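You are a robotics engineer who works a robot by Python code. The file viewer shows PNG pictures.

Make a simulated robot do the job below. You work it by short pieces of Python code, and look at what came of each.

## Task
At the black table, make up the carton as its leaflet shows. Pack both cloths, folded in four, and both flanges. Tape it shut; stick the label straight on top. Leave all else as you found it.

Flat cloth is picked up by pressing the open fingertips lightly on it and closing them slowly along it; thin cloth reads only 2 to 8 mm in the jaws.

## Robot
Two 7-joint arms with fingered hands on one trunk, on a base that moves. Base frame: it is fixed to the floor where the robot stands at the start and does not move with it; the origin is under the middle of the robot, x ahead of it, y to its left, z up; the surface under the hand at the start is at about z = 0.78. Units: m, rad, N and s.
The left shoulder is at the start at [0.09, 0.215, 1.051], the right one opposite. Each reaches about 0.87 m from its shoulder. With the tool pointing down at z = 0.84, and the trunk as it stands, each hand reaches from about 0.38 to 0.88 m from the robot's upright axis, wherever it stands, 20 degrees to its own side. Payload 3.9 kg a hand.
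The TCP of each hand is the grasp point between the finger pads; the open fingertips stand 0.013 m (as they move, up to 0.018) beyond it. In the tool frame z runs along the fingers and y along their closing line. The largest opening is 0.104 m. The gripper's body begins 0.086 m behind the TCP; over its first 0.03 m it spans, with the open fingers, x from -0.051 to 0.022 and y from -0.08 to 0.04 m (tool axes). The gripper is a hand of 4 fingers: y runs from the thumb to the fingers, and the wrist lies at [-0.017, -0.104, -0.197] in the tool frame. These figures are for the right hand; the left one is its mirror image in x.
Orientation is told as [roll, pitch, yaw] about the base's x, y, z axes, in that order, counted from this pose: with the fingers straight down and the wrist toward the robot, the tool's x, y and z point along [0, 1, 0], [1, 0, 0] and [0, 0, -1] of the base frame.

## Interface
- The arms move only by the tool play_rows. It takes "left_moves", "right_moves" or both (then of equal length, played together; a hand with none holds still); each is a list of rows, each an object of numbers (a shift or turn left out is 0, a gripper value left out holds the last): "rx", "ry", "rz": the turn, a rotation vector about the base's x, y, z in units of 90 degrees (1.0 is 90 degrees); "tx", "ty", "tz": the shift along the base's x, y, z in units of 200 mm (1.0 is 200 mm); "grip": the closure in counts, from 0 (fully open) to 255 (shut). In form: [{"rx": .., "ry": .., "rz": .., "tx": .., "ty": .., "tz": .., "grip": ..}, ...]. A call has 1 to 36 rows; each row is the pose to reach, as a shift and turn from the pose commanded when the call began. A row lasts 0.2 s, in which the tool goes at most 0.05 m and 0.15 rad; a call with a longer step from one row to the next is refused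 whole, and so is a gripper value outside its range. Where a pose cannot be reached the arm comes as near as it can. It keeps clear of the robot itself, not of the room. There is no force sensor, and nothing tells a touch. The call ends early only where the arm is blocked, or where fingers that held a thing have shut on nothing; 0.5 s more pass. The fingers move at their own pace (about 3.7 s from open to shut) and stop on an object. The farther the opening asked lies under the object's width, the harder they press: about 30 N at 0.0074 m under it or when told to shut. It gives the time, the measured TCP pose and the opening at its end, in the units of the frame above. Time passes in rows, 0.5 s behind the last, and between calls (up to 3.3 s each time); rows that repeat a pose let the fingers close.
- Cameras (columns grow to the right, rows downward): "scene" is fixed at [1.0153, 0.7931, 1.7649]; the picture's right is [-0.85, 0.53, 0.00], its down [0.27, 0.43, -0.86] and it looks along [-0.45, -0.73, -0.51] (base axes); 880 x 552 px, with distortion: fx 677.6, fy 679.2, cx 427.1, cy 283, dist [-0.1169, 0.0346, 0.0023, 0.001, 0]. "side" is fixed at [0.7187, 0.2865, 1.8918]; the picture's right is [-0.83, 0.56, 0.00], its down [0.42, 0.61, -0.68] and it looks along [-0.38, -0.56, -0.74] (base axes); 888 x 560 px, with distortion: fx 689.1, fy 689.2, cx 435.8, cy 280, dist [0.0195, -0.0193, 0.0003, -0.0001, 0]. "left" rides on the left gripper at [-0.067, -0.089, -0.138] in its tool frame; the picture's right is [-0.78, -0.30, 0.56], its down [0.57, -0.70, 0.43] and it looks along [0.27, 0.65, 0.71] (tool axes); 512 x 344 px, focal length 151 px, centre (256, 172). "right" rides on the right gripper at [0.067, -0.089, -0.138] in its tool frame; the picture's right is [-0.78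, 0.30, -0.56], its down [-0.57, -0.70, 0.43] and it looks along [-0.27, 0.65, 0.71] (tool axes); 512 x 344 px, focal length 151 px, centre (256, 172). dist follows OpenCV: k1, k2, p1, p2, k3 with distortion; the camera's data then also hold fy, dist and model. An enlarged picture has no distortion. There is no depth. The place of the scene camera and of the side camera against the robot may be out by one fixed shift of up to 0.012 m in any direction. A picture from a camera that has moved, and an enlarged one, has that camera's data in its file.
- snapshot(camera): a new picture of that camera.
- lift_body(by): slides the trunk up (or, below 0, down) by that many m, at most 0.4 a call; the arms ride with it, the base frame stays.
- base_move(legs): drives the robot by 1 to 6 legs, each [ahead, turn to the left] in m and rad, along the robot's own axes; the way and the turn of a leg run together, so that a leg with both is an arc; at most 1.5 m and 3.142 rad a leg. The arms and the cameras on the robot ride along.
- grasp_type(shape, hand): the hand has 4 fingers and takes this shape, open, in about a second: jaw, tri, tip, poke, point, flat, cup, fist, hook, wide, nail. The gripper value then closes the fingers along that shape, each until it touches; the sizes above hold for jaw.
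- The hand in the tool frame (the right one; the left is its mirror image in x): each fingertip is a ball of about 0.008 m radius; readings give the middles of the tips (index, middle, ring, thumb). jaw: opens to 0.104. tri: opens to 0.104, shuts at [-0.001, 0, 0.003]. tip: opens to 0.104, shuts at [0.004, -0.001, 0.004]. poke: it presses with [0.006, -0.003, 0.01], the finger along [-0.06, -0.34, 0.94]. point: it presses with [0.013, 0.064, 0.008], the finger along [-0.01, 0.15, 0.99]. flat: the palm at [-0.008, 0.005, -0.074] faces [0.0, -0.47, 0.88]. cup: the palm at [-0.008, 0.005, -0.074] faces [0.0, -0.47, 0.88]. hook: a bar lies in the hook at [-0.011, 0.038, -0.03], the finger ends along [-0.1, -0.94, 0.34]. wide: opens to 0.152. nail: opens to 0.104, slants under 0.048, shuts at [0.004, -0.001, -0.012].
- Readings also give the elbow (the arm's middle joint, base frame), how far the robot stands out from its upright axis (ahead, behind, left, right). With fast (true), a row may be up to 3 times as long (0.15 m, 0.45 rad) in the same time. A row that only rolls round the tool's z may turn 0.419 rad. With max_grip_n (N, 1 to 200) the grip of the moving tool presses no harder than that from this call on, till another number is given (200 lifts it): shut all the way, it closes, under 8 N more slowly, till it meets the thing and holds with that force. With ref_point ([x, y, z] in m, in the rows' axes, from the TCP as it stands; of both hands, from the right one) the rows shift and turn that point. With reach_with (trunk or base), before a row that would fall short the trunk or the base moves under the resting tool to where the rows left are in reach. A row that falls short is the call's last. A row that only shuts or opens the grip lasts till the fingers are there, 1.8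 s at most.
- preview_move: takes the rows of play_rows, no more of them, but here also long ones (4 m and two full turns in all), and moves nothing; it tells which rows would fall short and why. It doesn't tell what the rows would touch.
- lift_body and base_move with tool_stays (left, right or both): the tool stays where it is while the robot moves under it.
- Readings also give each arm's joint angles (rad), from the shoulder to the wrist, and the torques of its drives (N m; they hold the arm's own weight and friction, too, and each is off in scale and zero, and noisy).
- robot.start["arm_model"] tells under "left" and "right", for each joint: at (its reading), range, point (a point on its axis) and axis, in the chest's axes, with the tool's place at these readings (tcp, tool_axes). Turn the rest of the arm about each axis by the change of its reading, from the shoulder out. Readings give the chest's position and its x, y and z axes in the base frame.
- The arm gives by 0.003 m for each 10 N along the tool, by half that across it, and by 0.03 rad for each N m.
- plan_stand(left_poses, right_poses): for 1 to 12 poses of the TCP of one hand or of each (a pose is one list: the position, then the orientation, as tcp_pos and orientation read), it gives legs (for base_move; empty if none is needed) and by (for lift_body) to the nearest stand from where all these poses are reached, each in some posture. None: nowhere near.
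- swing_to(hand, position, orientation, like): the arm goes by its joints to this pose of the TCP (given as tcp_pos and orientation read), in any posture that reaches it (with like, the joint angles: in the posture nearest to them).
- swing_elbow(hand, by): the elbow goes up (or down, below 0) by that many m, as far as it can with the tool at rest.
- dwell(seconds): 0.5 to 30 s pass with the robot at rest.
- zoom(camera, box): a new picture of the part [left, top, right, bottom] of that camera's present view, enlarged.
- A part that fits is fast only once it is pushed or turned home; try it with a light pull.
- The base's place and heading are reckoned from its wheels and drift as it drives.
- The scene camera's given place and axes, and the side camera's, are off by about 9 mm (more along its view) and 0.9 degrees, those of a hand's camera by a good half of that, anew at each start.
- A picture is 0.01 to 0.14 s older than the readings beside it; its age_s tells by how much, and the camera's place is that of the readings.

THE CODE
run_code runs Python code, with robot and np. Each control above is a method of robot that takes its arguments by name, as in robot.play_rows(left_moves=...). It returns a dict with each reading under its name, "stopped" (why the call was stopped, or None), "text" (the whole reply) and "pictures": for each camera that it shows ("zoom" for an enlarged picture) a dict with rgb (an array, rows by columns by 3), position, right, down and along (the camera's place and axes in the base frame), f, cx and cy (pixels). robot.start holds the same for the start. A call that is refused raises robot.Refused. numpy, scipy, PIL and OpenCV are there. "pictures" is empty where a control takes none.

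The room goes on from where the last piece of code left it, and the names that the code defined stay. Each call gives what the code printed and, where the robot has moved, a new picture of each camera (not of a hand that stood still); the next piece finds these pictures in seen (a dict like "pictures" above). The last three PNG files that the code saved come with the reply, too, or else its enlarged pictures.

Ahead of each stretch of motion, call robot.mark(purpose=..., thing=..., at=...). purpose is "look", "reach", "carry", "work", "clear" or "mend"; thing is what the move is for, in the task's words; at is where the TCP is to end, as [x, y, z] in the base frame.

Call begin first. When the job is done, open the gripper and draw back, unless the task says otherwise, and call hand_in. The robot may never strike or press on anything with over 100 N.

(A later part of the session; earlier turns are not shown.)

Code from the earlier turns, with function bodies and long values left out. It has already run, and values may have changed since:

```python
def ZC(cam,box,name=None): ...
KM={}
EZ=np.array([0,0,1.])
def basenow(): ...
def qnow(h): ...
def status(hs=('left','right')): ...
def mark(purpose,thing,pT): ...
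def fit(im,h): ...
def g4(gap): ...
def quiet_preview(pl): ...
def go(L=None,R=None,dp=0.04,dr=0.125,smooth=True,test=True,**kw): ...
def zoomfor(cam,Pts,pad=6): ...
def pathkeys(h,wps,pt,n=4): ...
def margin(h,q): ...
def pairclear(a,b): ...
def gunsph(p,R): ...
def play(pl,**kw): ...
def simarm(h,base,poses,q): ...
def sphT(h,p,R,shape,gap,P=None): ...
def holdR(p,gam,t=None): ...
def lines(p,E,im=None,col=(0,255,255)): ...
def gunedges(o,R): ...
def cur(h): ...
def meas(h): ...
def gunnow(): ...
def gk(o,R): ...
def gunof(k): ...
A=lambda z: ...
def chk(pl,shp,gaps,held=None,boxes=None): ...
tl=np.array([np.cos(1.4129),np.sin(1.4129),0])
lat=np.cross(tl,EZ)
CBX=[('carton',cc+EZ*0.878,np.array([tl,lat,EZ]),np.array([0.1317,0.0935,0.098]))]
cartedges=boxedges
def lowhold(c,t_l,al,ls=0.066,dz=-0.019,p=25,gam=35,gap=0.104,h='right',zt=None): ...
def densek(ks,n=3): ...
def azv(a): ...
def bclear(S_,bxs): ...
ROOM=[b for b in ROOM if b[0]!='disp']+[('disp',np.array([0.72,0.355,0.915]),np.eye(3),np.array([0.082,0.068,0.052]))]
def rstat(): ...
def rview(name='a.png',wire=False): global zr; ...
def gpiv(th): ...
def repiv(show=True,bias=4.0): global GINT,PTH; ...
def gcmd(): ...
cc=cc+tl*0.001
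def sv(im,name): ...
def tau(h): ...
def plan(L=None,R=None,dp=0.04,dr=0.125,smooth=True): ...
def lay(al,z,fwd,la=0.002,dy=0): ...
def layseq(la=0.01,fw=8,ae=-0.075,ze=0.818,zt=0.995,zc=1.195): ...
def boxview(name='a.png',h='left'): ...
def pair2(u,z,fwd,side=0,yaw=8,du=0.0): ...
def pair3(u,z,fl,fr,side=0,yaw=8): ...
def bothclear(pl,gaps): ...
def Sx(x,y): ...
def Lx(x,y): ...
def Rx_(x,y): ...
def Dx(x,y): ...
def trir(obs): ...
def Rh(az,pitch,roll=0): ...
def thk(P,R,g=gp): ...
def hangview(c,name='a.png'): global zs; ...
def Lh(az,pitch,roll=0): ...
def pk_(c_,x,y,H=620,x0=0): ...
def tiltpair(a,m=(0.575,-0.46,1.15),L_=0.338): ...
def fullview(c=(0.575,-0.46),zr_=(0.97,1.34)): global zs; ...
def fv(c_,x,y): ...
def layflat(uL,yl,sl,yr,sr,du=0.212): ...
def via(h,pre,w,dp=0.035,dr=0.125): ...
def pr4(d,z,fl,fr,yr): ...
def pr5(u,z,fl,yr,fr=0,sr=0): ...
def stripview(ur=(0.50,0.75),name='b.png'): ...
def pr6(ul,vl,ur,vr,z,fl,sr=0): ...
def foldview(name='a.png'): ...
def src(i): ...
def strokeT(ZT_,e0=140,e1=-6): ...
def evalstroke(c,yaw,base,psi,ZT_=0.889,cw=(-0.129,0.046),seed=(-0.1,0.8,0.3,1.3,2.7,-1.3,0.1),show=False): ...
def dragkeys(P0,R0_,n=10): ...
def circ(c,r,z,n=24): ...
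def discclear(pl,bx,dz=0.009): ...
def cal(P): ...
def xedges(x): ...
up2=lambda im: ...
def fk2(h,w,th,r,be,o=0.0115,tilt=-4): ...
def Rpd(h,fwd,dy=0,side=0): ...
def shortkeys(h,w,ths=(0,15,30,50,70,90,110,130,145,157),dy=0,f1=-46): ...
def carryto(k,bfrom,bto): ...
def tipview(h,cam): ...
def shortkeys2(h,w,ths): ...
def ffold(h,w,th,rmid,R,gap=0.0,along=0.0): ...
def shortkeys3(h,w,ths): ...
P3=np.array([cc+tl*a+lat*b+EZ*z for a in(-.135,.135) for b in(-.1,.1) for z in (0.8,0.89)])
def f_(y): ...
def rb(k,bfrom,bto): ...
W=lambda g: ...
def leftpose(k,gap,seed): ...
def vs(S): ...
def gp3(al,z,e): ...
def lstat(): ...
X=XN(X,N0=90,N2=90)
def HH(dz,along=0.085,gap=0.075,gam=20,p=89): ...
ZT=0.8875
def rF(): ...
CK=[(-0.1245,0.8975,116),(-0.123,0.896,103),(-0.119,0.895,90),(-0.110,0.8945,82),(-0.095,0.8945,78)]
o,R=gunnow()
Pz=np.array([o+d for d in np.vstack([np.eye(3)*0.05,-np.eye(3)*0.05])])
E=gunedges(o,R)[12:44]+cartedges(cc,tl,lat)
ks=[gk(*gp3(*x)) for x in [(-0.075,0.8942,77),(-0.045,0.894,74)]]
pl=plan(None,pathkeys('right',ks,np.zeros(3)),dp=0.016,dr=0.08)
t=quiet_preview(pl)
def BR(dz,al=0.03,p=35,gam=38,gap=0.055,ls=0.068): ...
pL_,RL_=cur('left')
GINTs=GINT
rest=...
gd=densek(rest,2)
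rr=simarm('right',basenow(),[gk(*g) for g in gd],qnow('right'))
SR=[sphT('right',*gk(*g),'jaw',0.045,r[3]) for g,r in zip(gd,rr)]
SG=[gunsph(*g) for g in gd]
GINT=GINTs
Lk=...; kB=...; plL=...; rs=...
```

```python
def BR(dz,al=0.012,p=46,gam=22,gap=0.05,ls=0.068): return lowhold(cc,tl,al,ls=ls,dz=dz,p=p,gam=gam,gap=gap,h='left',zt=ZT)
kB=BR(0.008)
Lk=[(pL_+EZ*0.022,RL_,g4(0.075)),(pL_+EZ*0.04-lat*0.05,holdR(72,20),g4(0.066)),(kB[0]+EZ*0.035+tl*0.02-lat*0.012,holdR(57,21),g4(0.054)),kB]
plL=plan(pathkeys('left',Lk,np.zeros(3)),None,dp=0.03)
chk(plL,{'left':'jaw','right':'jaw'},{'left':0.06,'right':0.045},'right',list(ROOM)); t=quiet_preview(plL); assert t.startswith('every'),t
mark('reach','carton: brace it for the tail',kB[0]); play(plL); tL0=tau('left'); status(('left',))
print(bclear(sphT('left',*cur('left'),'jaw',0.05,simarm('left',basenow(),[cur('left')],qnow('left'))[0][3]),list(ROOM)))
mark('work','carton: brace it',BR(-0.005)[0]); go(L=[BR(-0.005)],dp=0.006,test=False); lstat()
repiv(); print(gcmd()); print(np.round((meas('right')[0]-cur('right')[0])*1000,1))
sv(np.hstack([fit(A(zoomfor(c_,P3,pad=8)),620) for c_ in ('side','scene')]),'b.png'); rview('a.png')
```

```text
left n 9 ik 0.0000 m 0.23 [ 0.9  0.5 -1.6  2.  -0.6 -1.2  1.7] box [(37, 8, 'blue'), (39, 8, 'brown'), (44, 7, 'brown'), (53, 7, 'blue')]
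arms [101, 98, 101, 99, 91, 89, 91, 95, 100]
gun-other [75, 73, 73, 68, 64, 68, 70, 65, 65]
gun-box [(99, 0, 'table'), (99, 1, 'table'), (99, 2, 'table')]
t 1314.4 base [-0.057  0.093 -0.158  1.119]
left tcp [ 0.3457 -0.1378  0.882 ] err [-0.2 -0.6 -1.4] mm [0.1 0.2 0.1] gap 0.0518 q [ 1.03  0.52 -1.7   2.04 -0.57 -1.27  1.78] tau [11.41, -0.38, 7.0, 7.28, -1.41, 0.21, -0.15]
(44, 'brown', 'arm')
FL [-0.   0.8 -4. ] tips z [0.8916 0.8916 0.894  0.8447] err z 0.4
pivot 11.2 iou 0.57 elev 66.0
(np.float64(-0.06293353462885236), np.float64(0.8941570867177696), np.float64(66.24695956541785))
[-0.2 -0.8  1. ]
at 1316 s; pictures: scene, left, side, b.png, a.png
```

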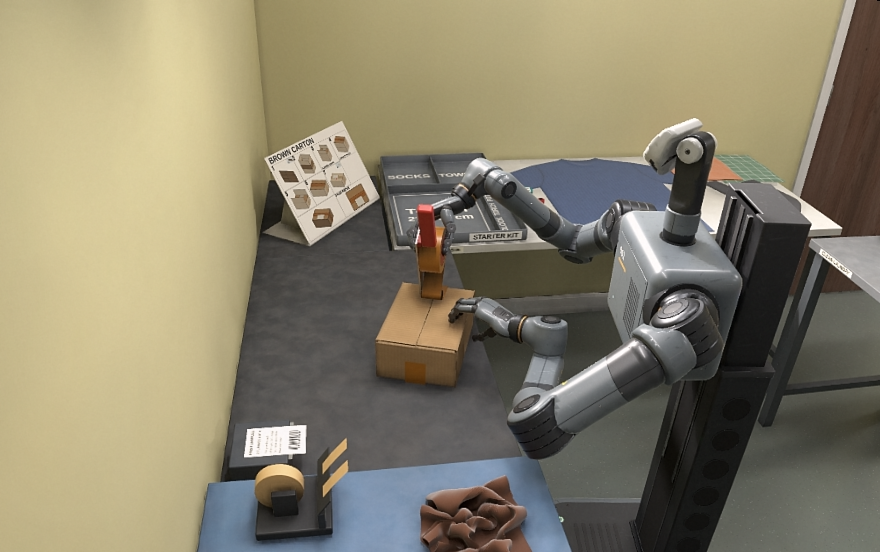

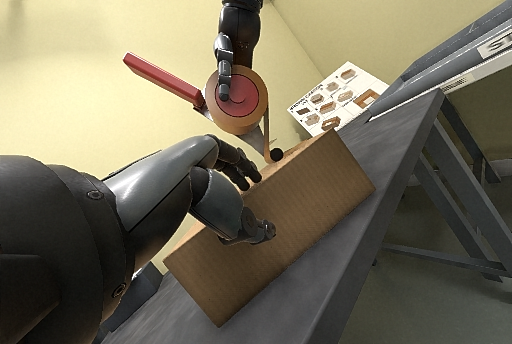

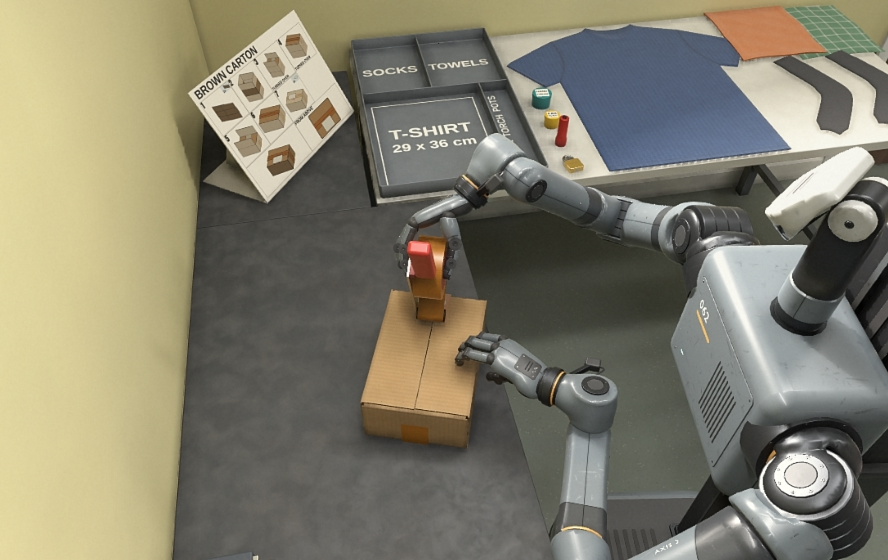

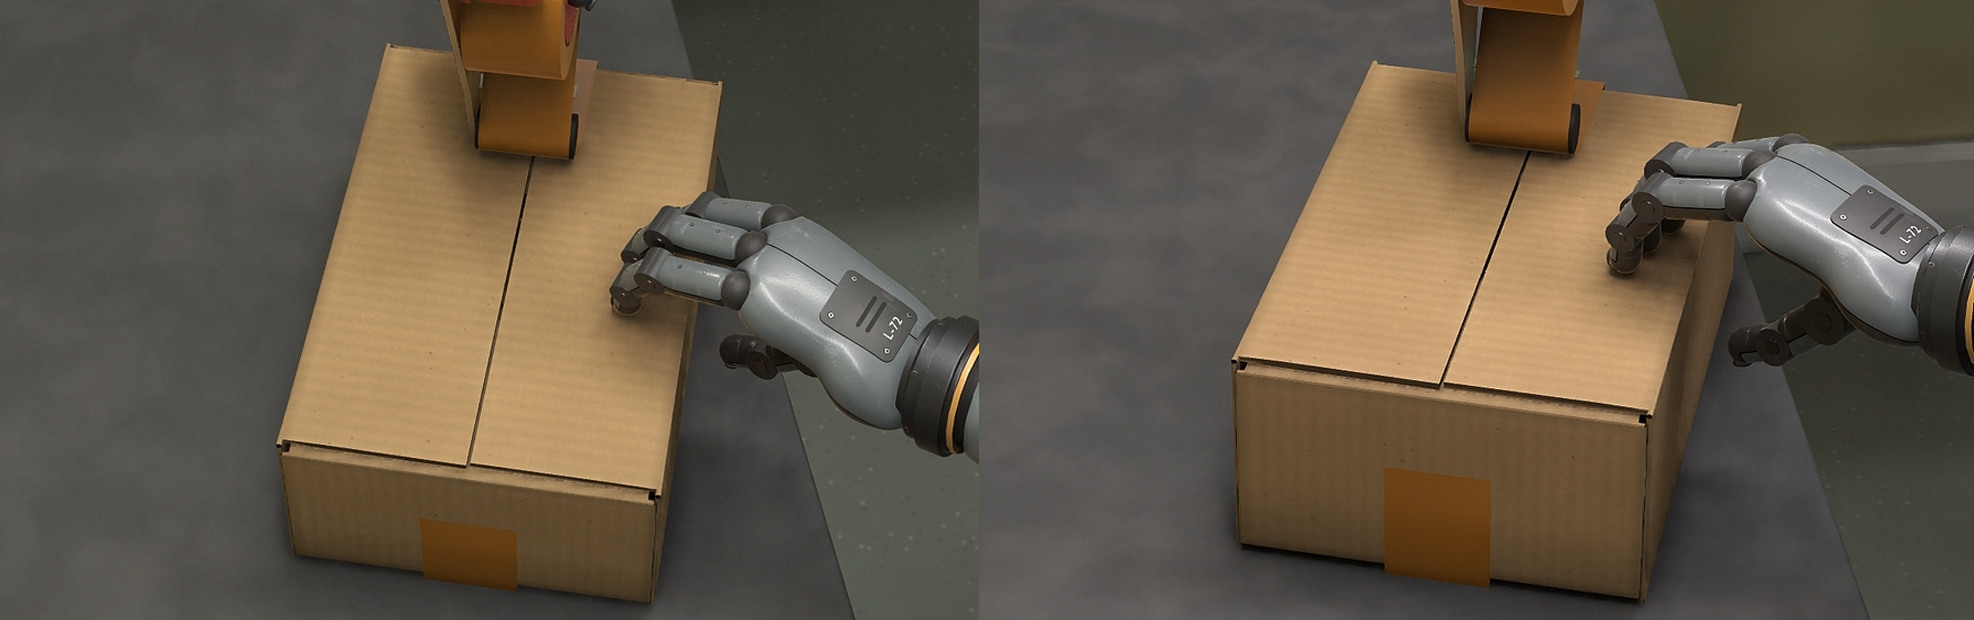

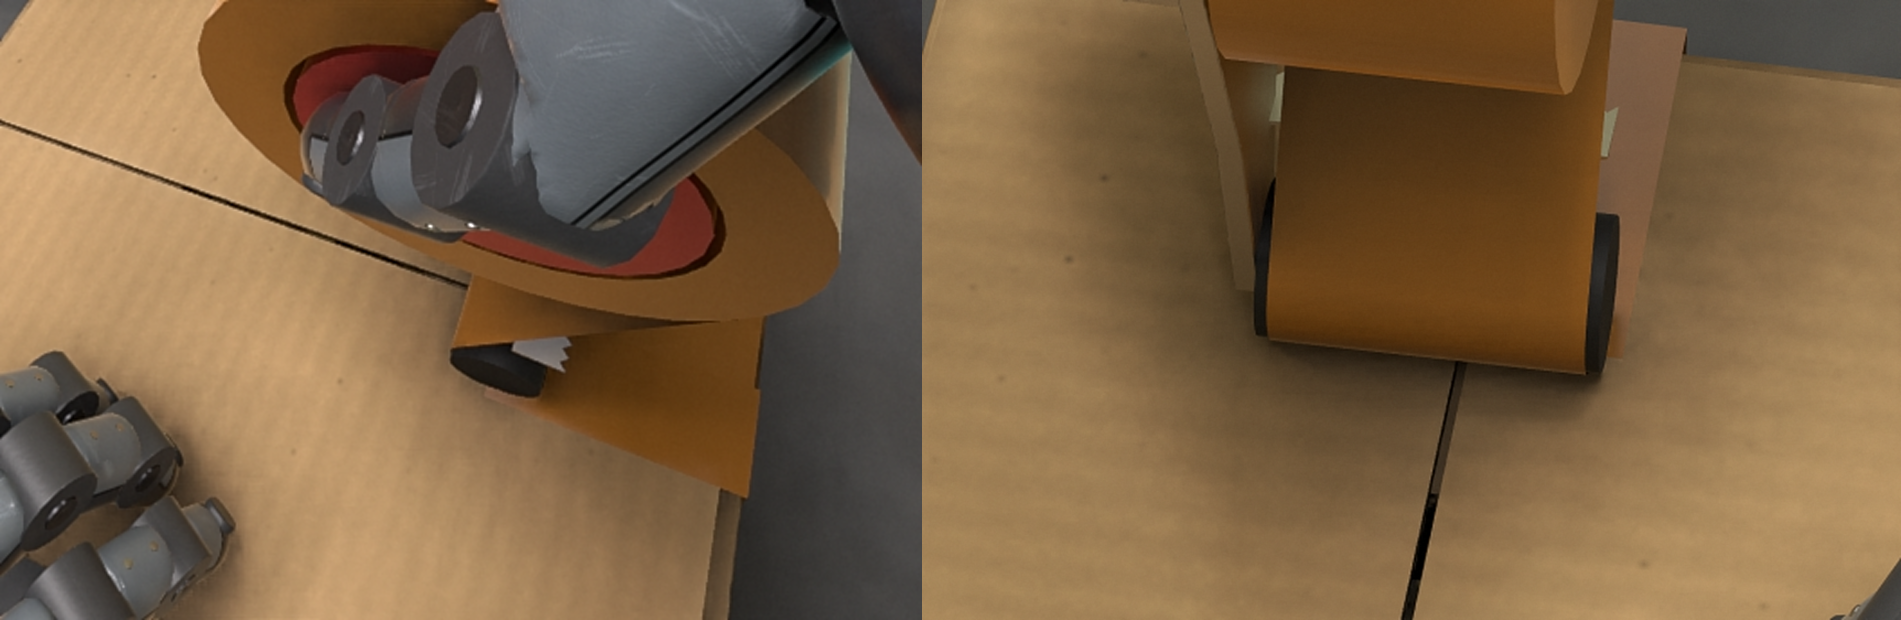

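```python
ks=[gk(*gp3(*x)) for x in [(-0.02,0.8938,68),(0.04,0.8936,65),(0.10,0.8936,58)]]
pl=plan([BR(-0.007),BR(-0.008),BR(-0.009)],ks,dp=0.018,dr=0.08); chk(pl,{'left':'jaw','right':'jaw'},{'left':0.05,'right':0.045},'right',list(ROOM)); t=quiet_preview(pl); assert t.startswith('every row'),t
mark('work','tape along the top seam',ks[-1][0]); play(pl); repiv(); print(gcmd()); print(np.round((meas('right')[0]-cur('right')[0])*1000,1)); lstat(); status(('right',))
sv(np.hstack([fit(A(zoomfor(c_,P3,pad=8)),620) for c_ in ('side','scene')]),'b.png'); rview('a.png',True)
```

```text
left n 12 ik 0.0000 m 0.50 [ 0.7  0.5 -1.5  2.  -0.7 -1.1  1.6] box [(17, 9, 'blue'), (17, 10, 'blue'), (17, 11, 'blue'), (18, 8, 'blue')]
right n 12 ik 0.0000 m 0.17 [ 0.7  0.9 -0.5  2.3  0.8 -1.4  1.5] box [(214, 11, 'table'), (216, 10, 'table'), (218, 2, 'table'), (219, 0, 'table')]
arms [107, 101, 96, 93, 90, 89, 90, 93, 98, 105, 113, 118]
gun-other [70, 63, 56, 53, 49, 49, 51, 53, 56, 59, 63, 66]
gun-box [(98, 7, 'table'), (98, 8, 'table'), (98, 9, 'table')]
pivot 14.9 iou 0.63 elev 53.7
(np.float64(0.09159133869507884), np.float64(0.8958278898349682), np.float64(54.257358877450855))
[-0.5 -0.4 -0.8]
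FL [  0.3  -0.7 -11.4] tips z [0.8909 0.8915 0.8939 0.844 ] err z 4.2
t 1318.4 base [-0.057  0.094 -0.158  1.119]
right tcp [ 0.4852 -0.0609  1.0239] err [-0.5 -0.4 -0.8] mm [-0.6  0.1 -0.1] gap 0.0413 q [ 0.64  0.79 -0.44  2.26  0.76 -1.45  1.4 ] tau [13.46, 3.66, 7.84, 2.71, -0.78, 0.83, 0.09]
at 1318 s; pictures: scene, right, side, b.png, a.png
```

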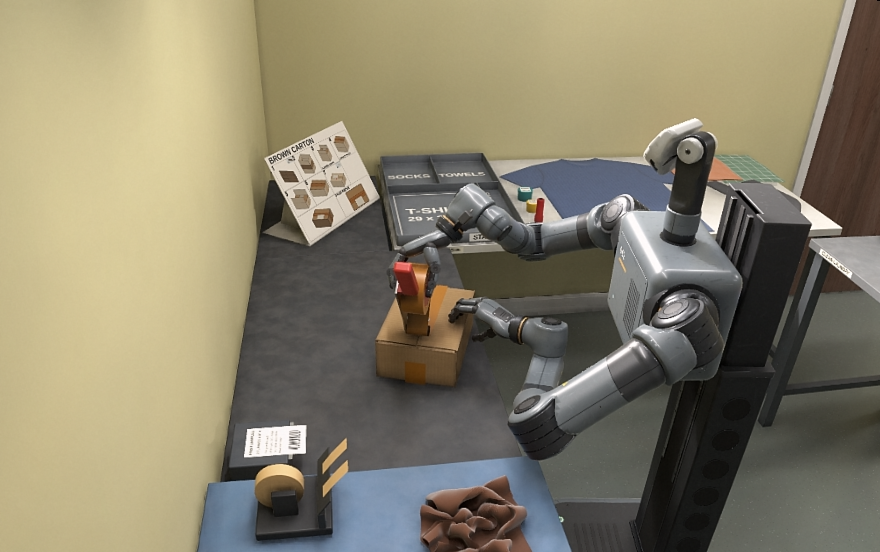

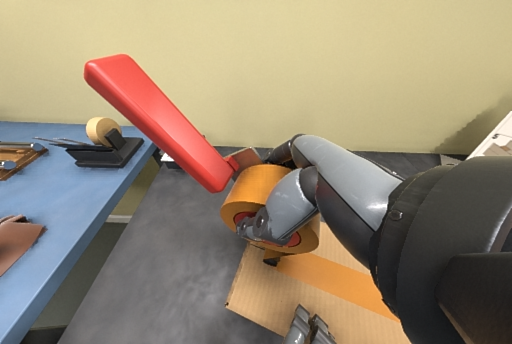

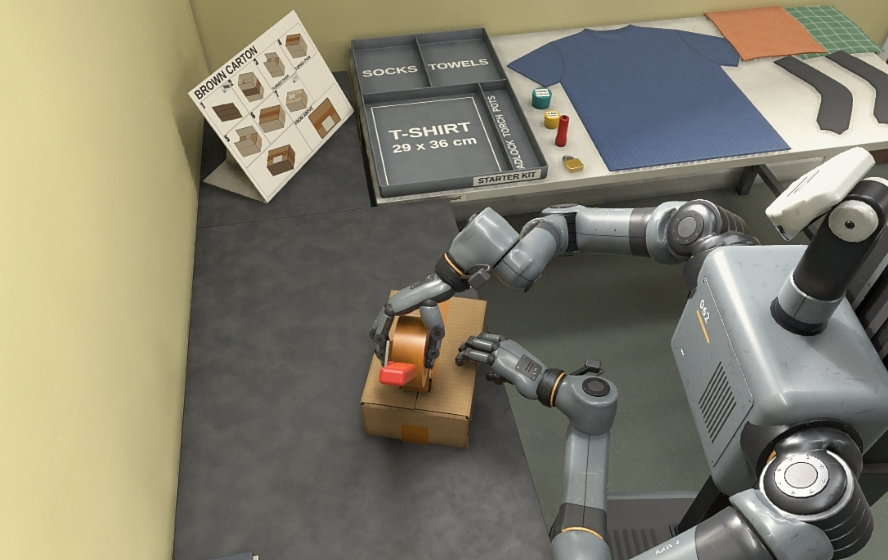

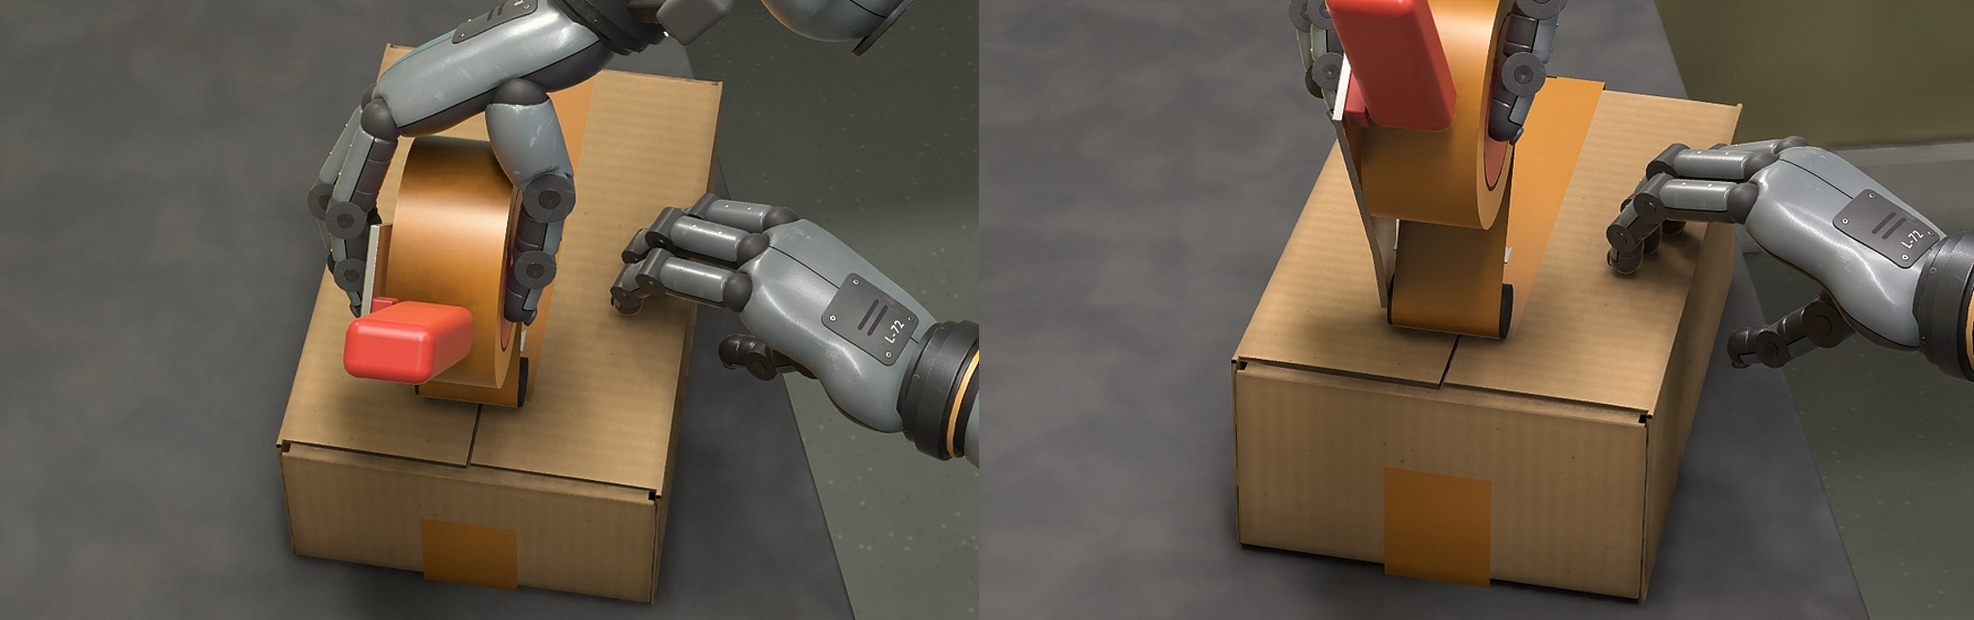

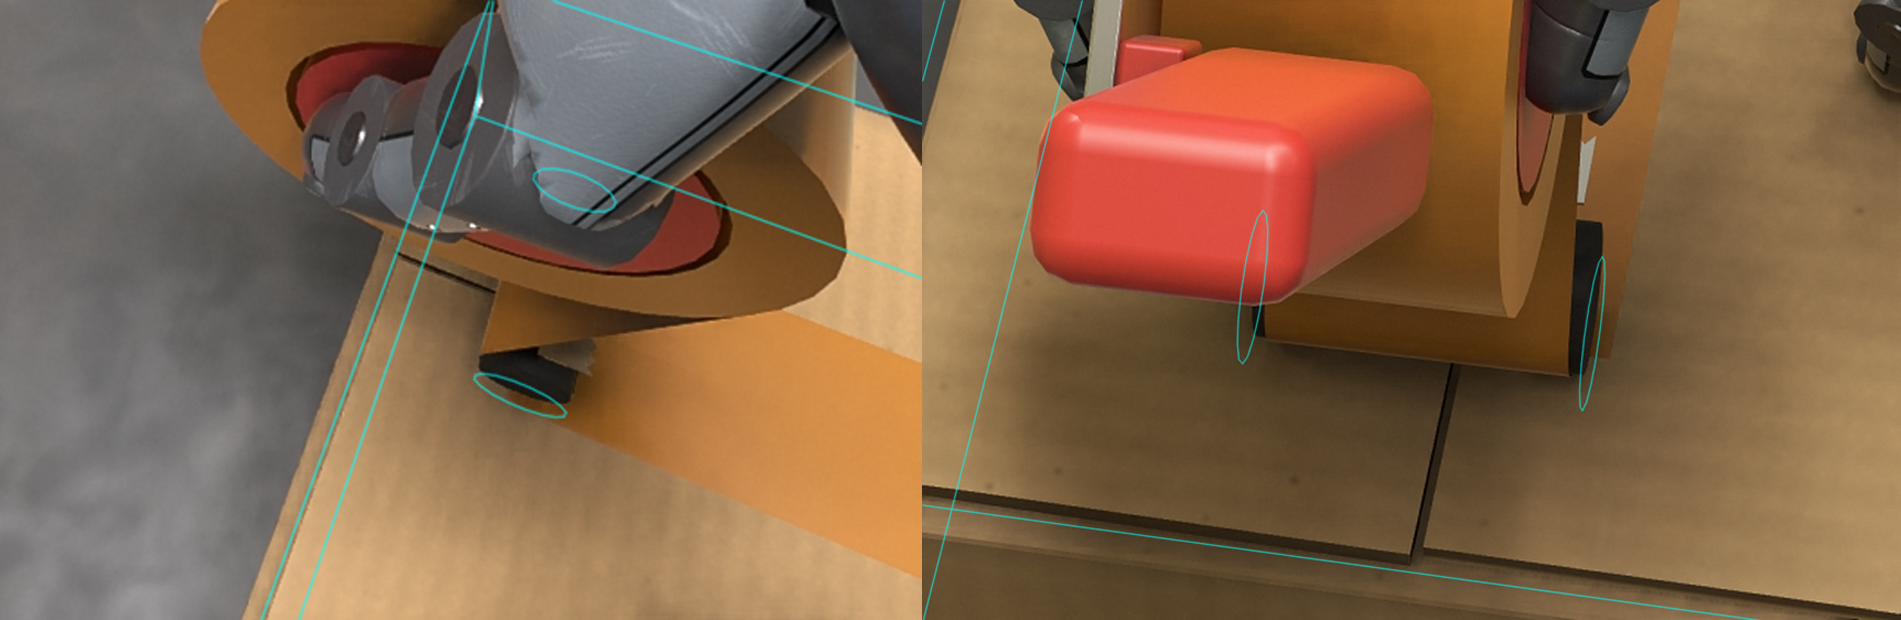

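```python
o,R=gunnow(); Pz=np.array([o+tl*0.02+d for d in np.vstack([np.eye(3)*0.045,-np.eye(3)*0.045])]); E=gunedges(o,R)[12:44]+xedges(X)
zq=[zoomfor(c,Pz,pad=4) for c in ('scene','side','right','left')]
sv(np.hstack([fit(lines(z,E),600) for z in zq[:2]]),'a.png'); sv(np.hstack([fit(lines(z,E),600) for z in zq[2:]]),'b.png')
print([fit(A(z),600).shape for z in zq])
```

```text
[(600, 963, 3), (600, 948, 3), (600, 893, 3), (600, 893, 3)]
at 1318 s; pictures: a.png, b.png
```

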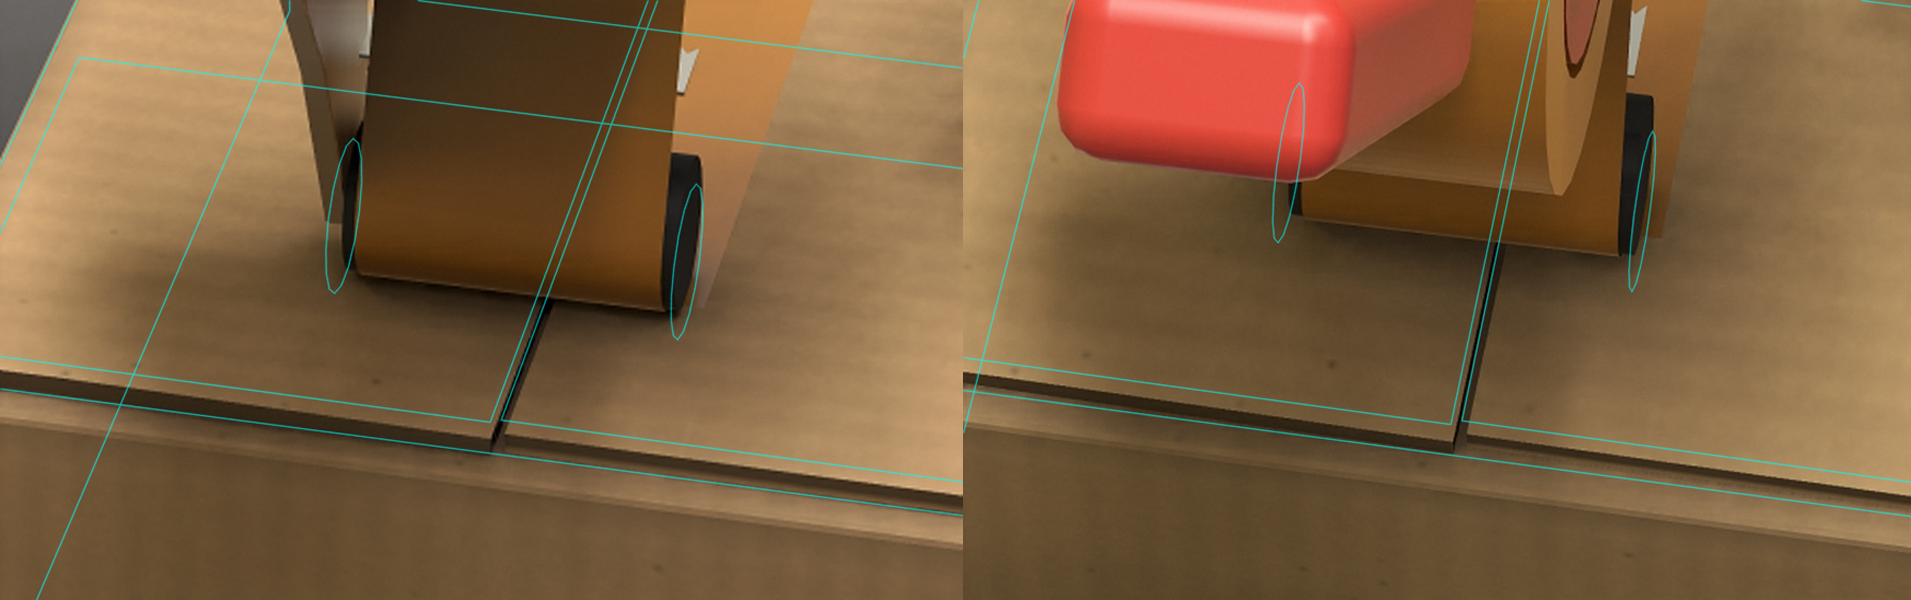

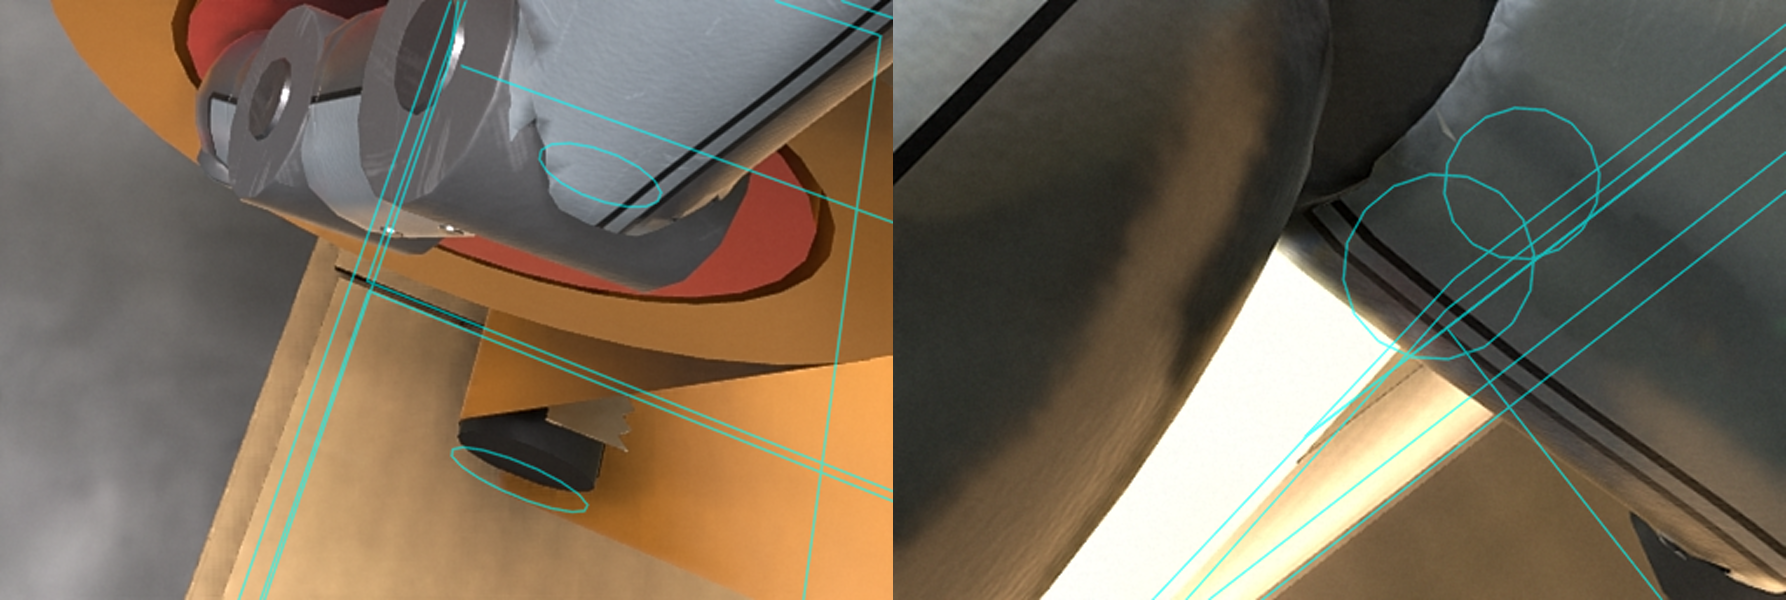

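```python
Fl,Wl=(0.131,0.8835),(0.1372,0.878)
def rgo(seq,dp=0.014,dr=0.07,note=None):
    ks=[gk(*gp3(*x)) for x in seq]; pl=plan(None,pathkeys('right',ks,np.zeros(3)),dp=dp,dr=dr)
    rs=simarm('right',basenow(),[k[:2] for k in pl['right']],qnow('right')); SLf=sphT('left',*cur('left'),'jaw',0.05,simarm('left',basenow(),[cur('left')],qnow('left'))[0][3])
    S=[sphT('right',*k[:2],'jaw',0.045,r[3]) for k,r in zip(pl['right'],rs)]; Gs=[gunsph(*gunof(k)) for k in pl['right']]
    c=(min(bclear(s,list(ROOM)+CBX) for s in S),min(bclear(s,list(ROOM))[:2] for s in Gs),round(min(pairclear(s,SLf)[0] for s in S+Gs)*1000)); print(len(rs),'m %.2f'%min(margin('right',r[0]) for r in rs),c)
    t=quiet_preview(pl); assert t.startswith('every row'),t
    assert c[0][0]>8 and c[1][0]>6 and c[2]>15
    if note: mark('work',note,ks[-1][0])
    play(pl); repiv(); o,R=gunnow(); d=(meas('right')[0]-cur('right')[0])*1000
    print('cmd',np.round(gcmd(),4),'meas',np.round([(o-cc)@tl,o[2]],4),'defl al,z',np.round([d@tl,d[2]],1))
rgo([(0.11,0.8925,53),(0.129,0.8925,47)],note='tape round the left corner')
rview('a.png')
```

```text
5 m 0.26 ((107, 'carton', 'f2'), (97, 'table'), 60)
pivot 17.6 iou 0.77 elev 43.6
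cmd [ 0.1233  0.8952 44.2548] meas [0.1216 0.8949] defl al,z [-0.3 -1. ]
at 1320 s; pictures: scene, right, side, a.png
```

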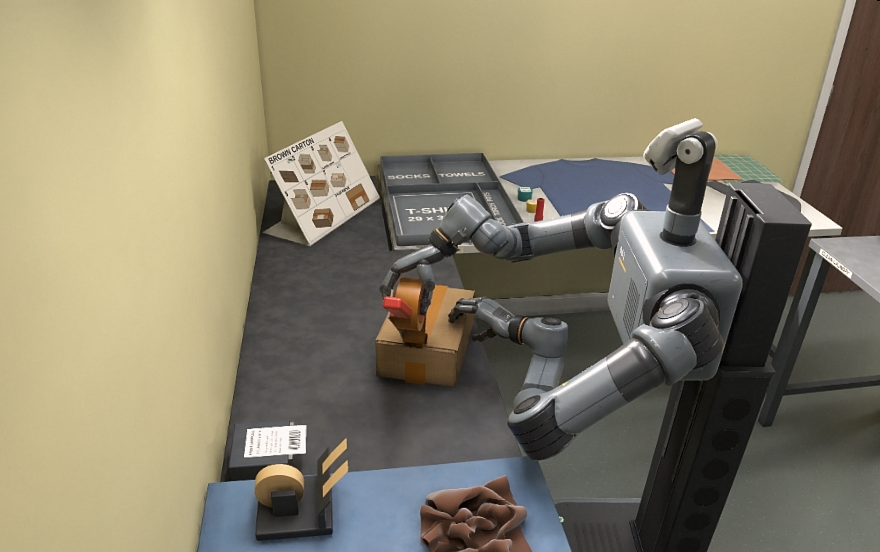

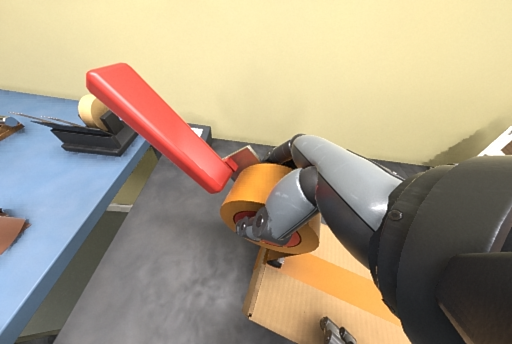

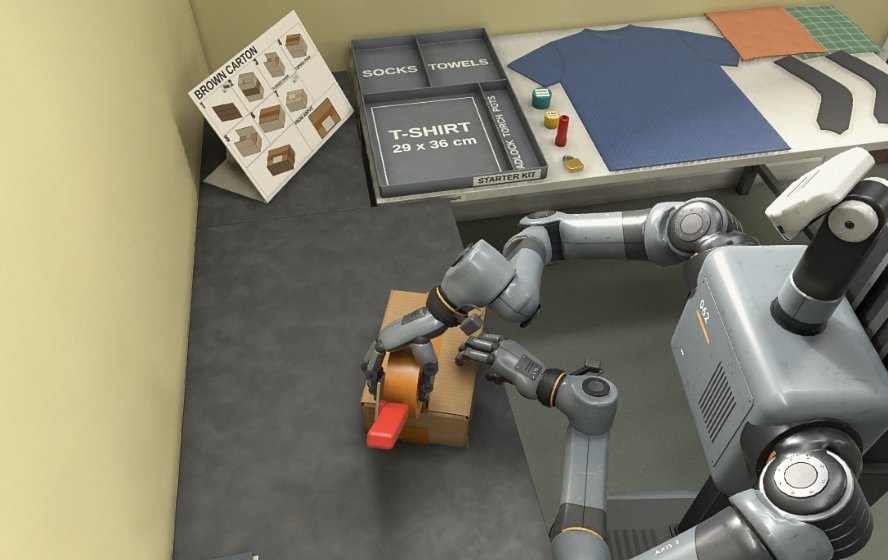

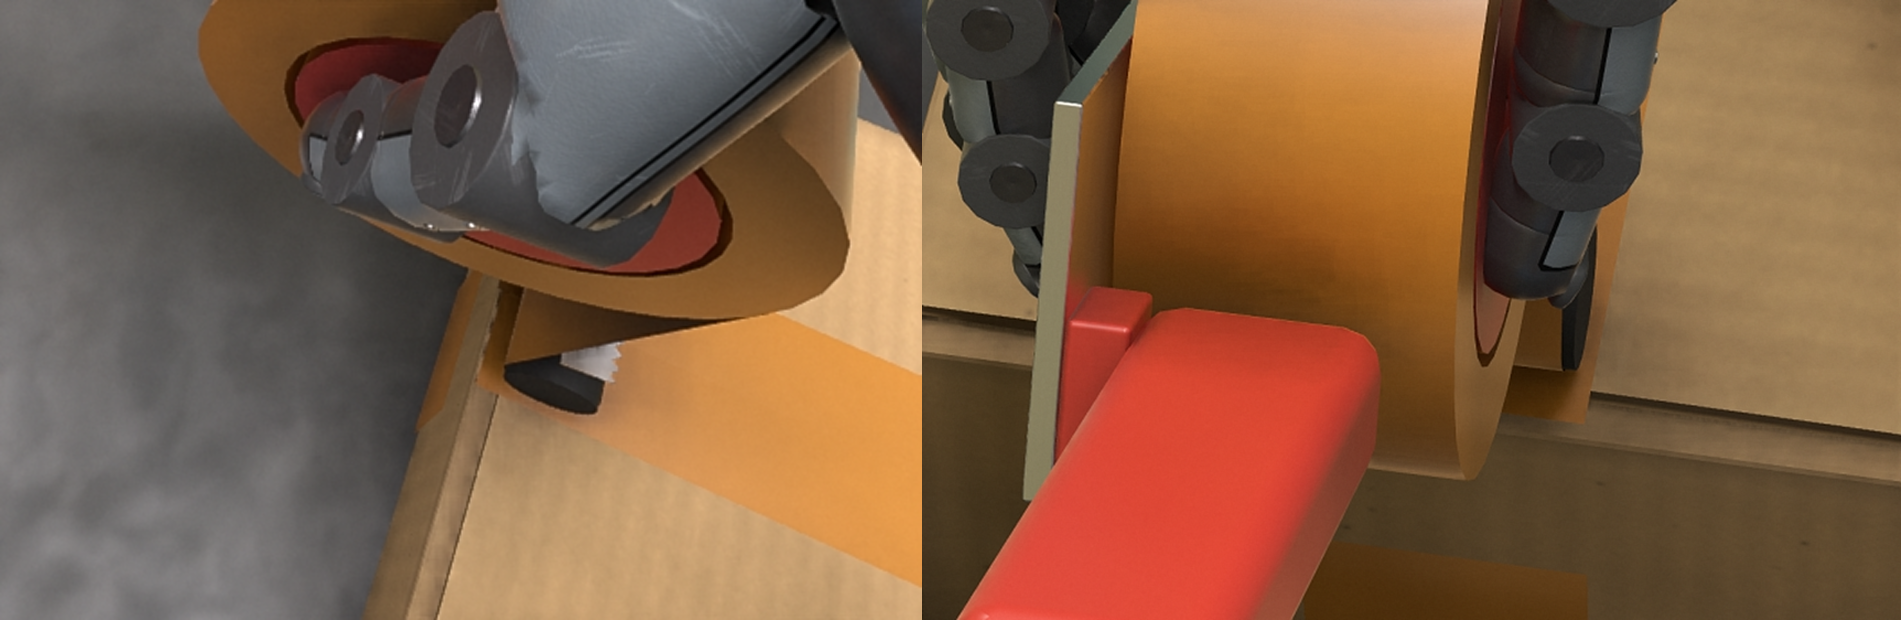

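```python
rgo([(0.132,0.8948,38),(0.1415,0.893,28),(0.148,0.888,17)],dp=0.01,dr=0.07)
o,R=gunnow(); Pz=np.array([o+d for d in np.vstack([np.eye(3)*0.045,-np.eye(3)*0.045])])
sv(np.hstack([fit(A(ZC('right',[220,225,330,300])),600),fit(A(zoomfor('scene',Pz,pad=4)),600)]),'a.png')
```

```text
10 m 0.31 ((101, 'carton', 'arm'), (84, 'disp'), 83)
pivot 8.9 iou 0.80 elev 25.8
cmd [ 0.1613  0.8728 25.7784] meas [0.161 0.872] defl al,z [-0.4 -0.8]
at 1322 s; pictures: scene, right, side, a.png
```

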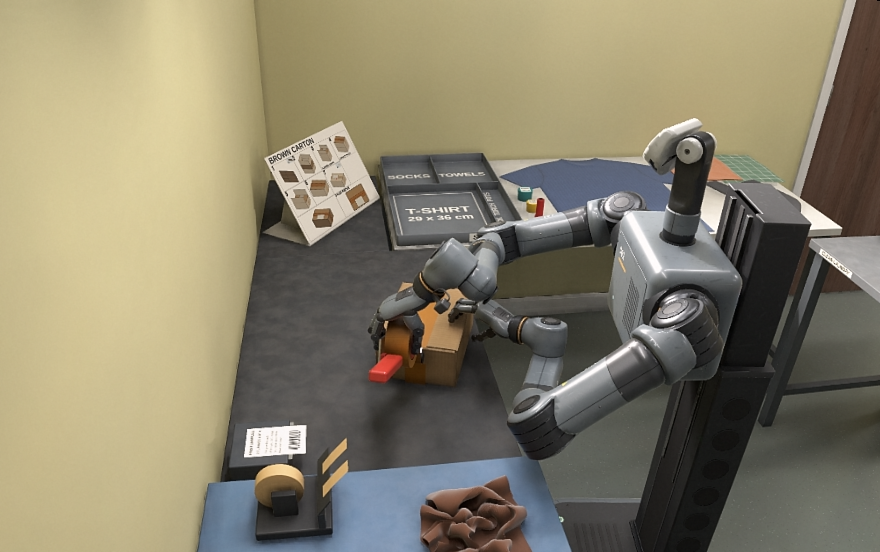

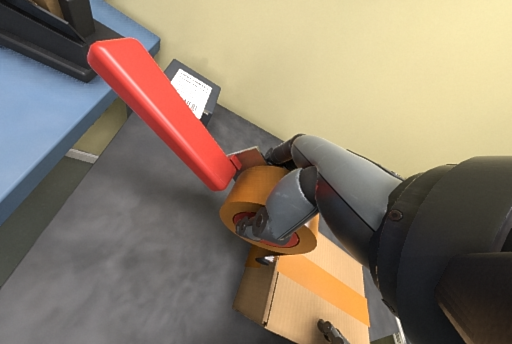

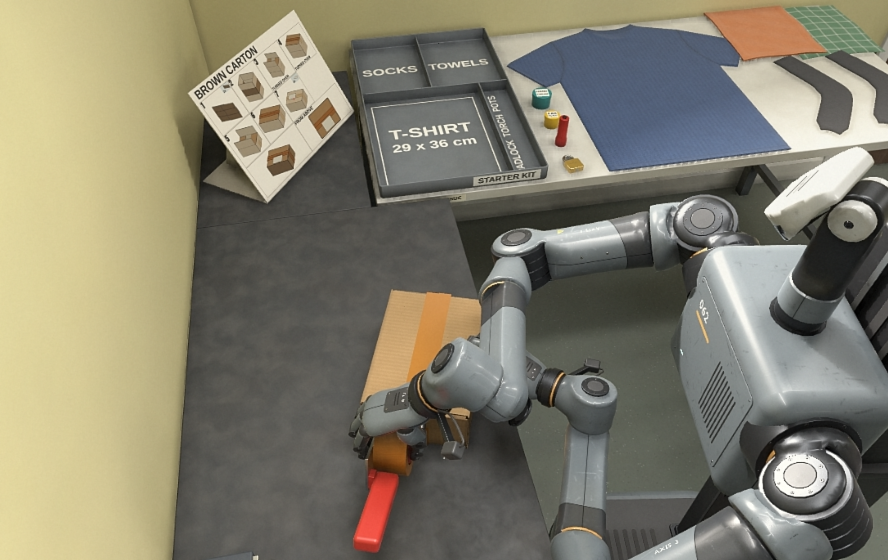

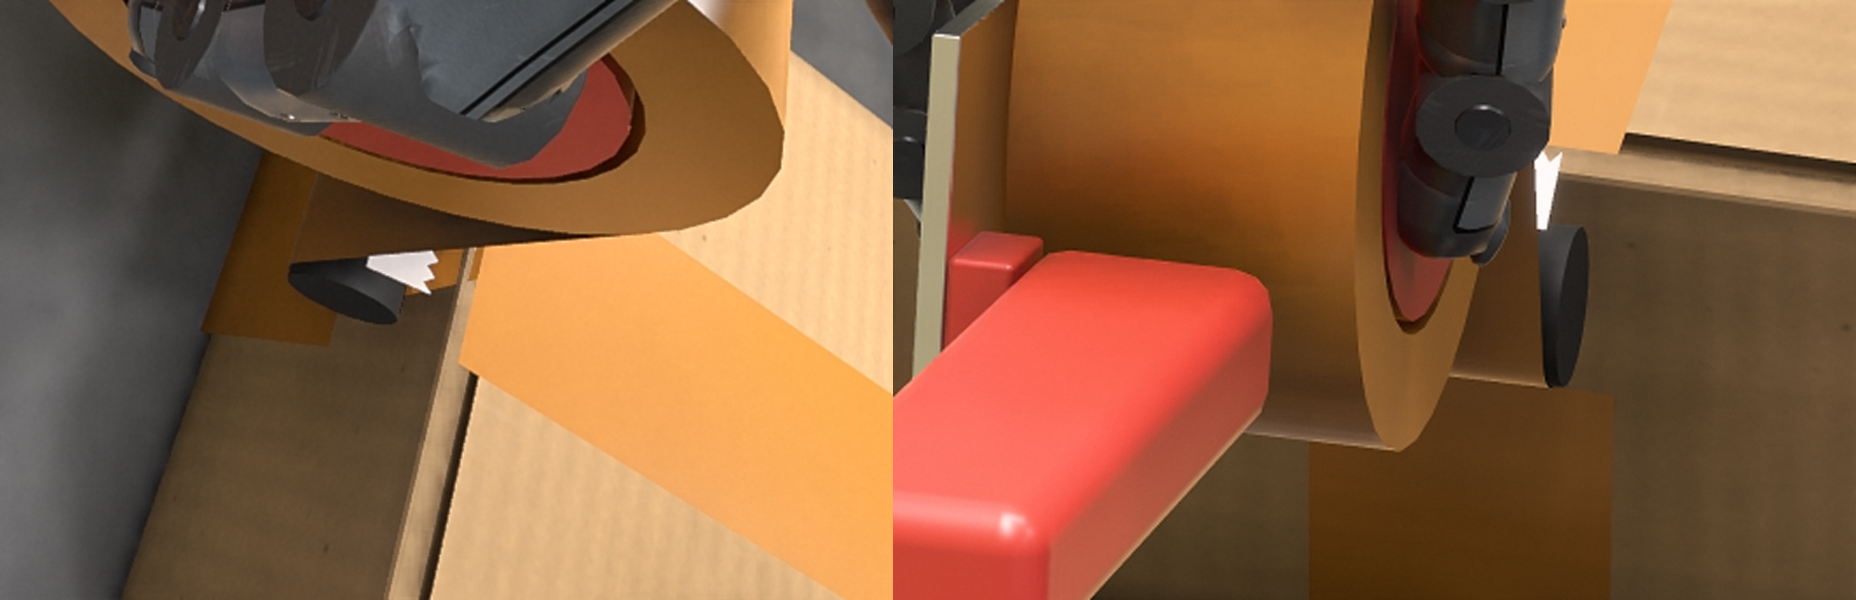

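```python
mark('mend','tape tail on the left end wall',gk(*gp3(0.108,0.893,66))[0])
rgo([(0.160,0.897,34),(0.140,0.912,50),(0.112,0.906,64),(0.108,0.8922,68)],dp=0.022,dr=0.11)
rgo([(0.120,0.8922,66),(0.133,0.8922,62)],dp=0.012)
def cview():
    o,R=gunnow(); Pz=np.array([o+d for d in np.vstack([np.eye(3)*0.04,-np.eye(3)*0.04])])
    sv(np.hstack([fit(A(ZC('right',[225,230,325,298])),600),fit(A(zoomfor('scene',Pz,pad=4)),600)]),'a.png')
cview()
```

```text
10 m 0.19 ((110, 'carton', 'f2'), (84, 'table'), 62)
pivot 10.2 iou 0.68 elev 67.0
cmd [ 0.105   0.8925 66.7566] meas [0.1043 0.8956] defl al,z [-1.4  3.2]
5 m 0.22 ((110, 'carton', 'f2'), (97, 'table'), 64)
pivot 16.9 iou 0.69 elev 54.9
cmd [ 0.1177  0.8954 55.2497] meas [0.1158 0.8956] defl al,z [-1.1 -0. ]
at 1326 s; pictures: scene, right, side, a.png
```

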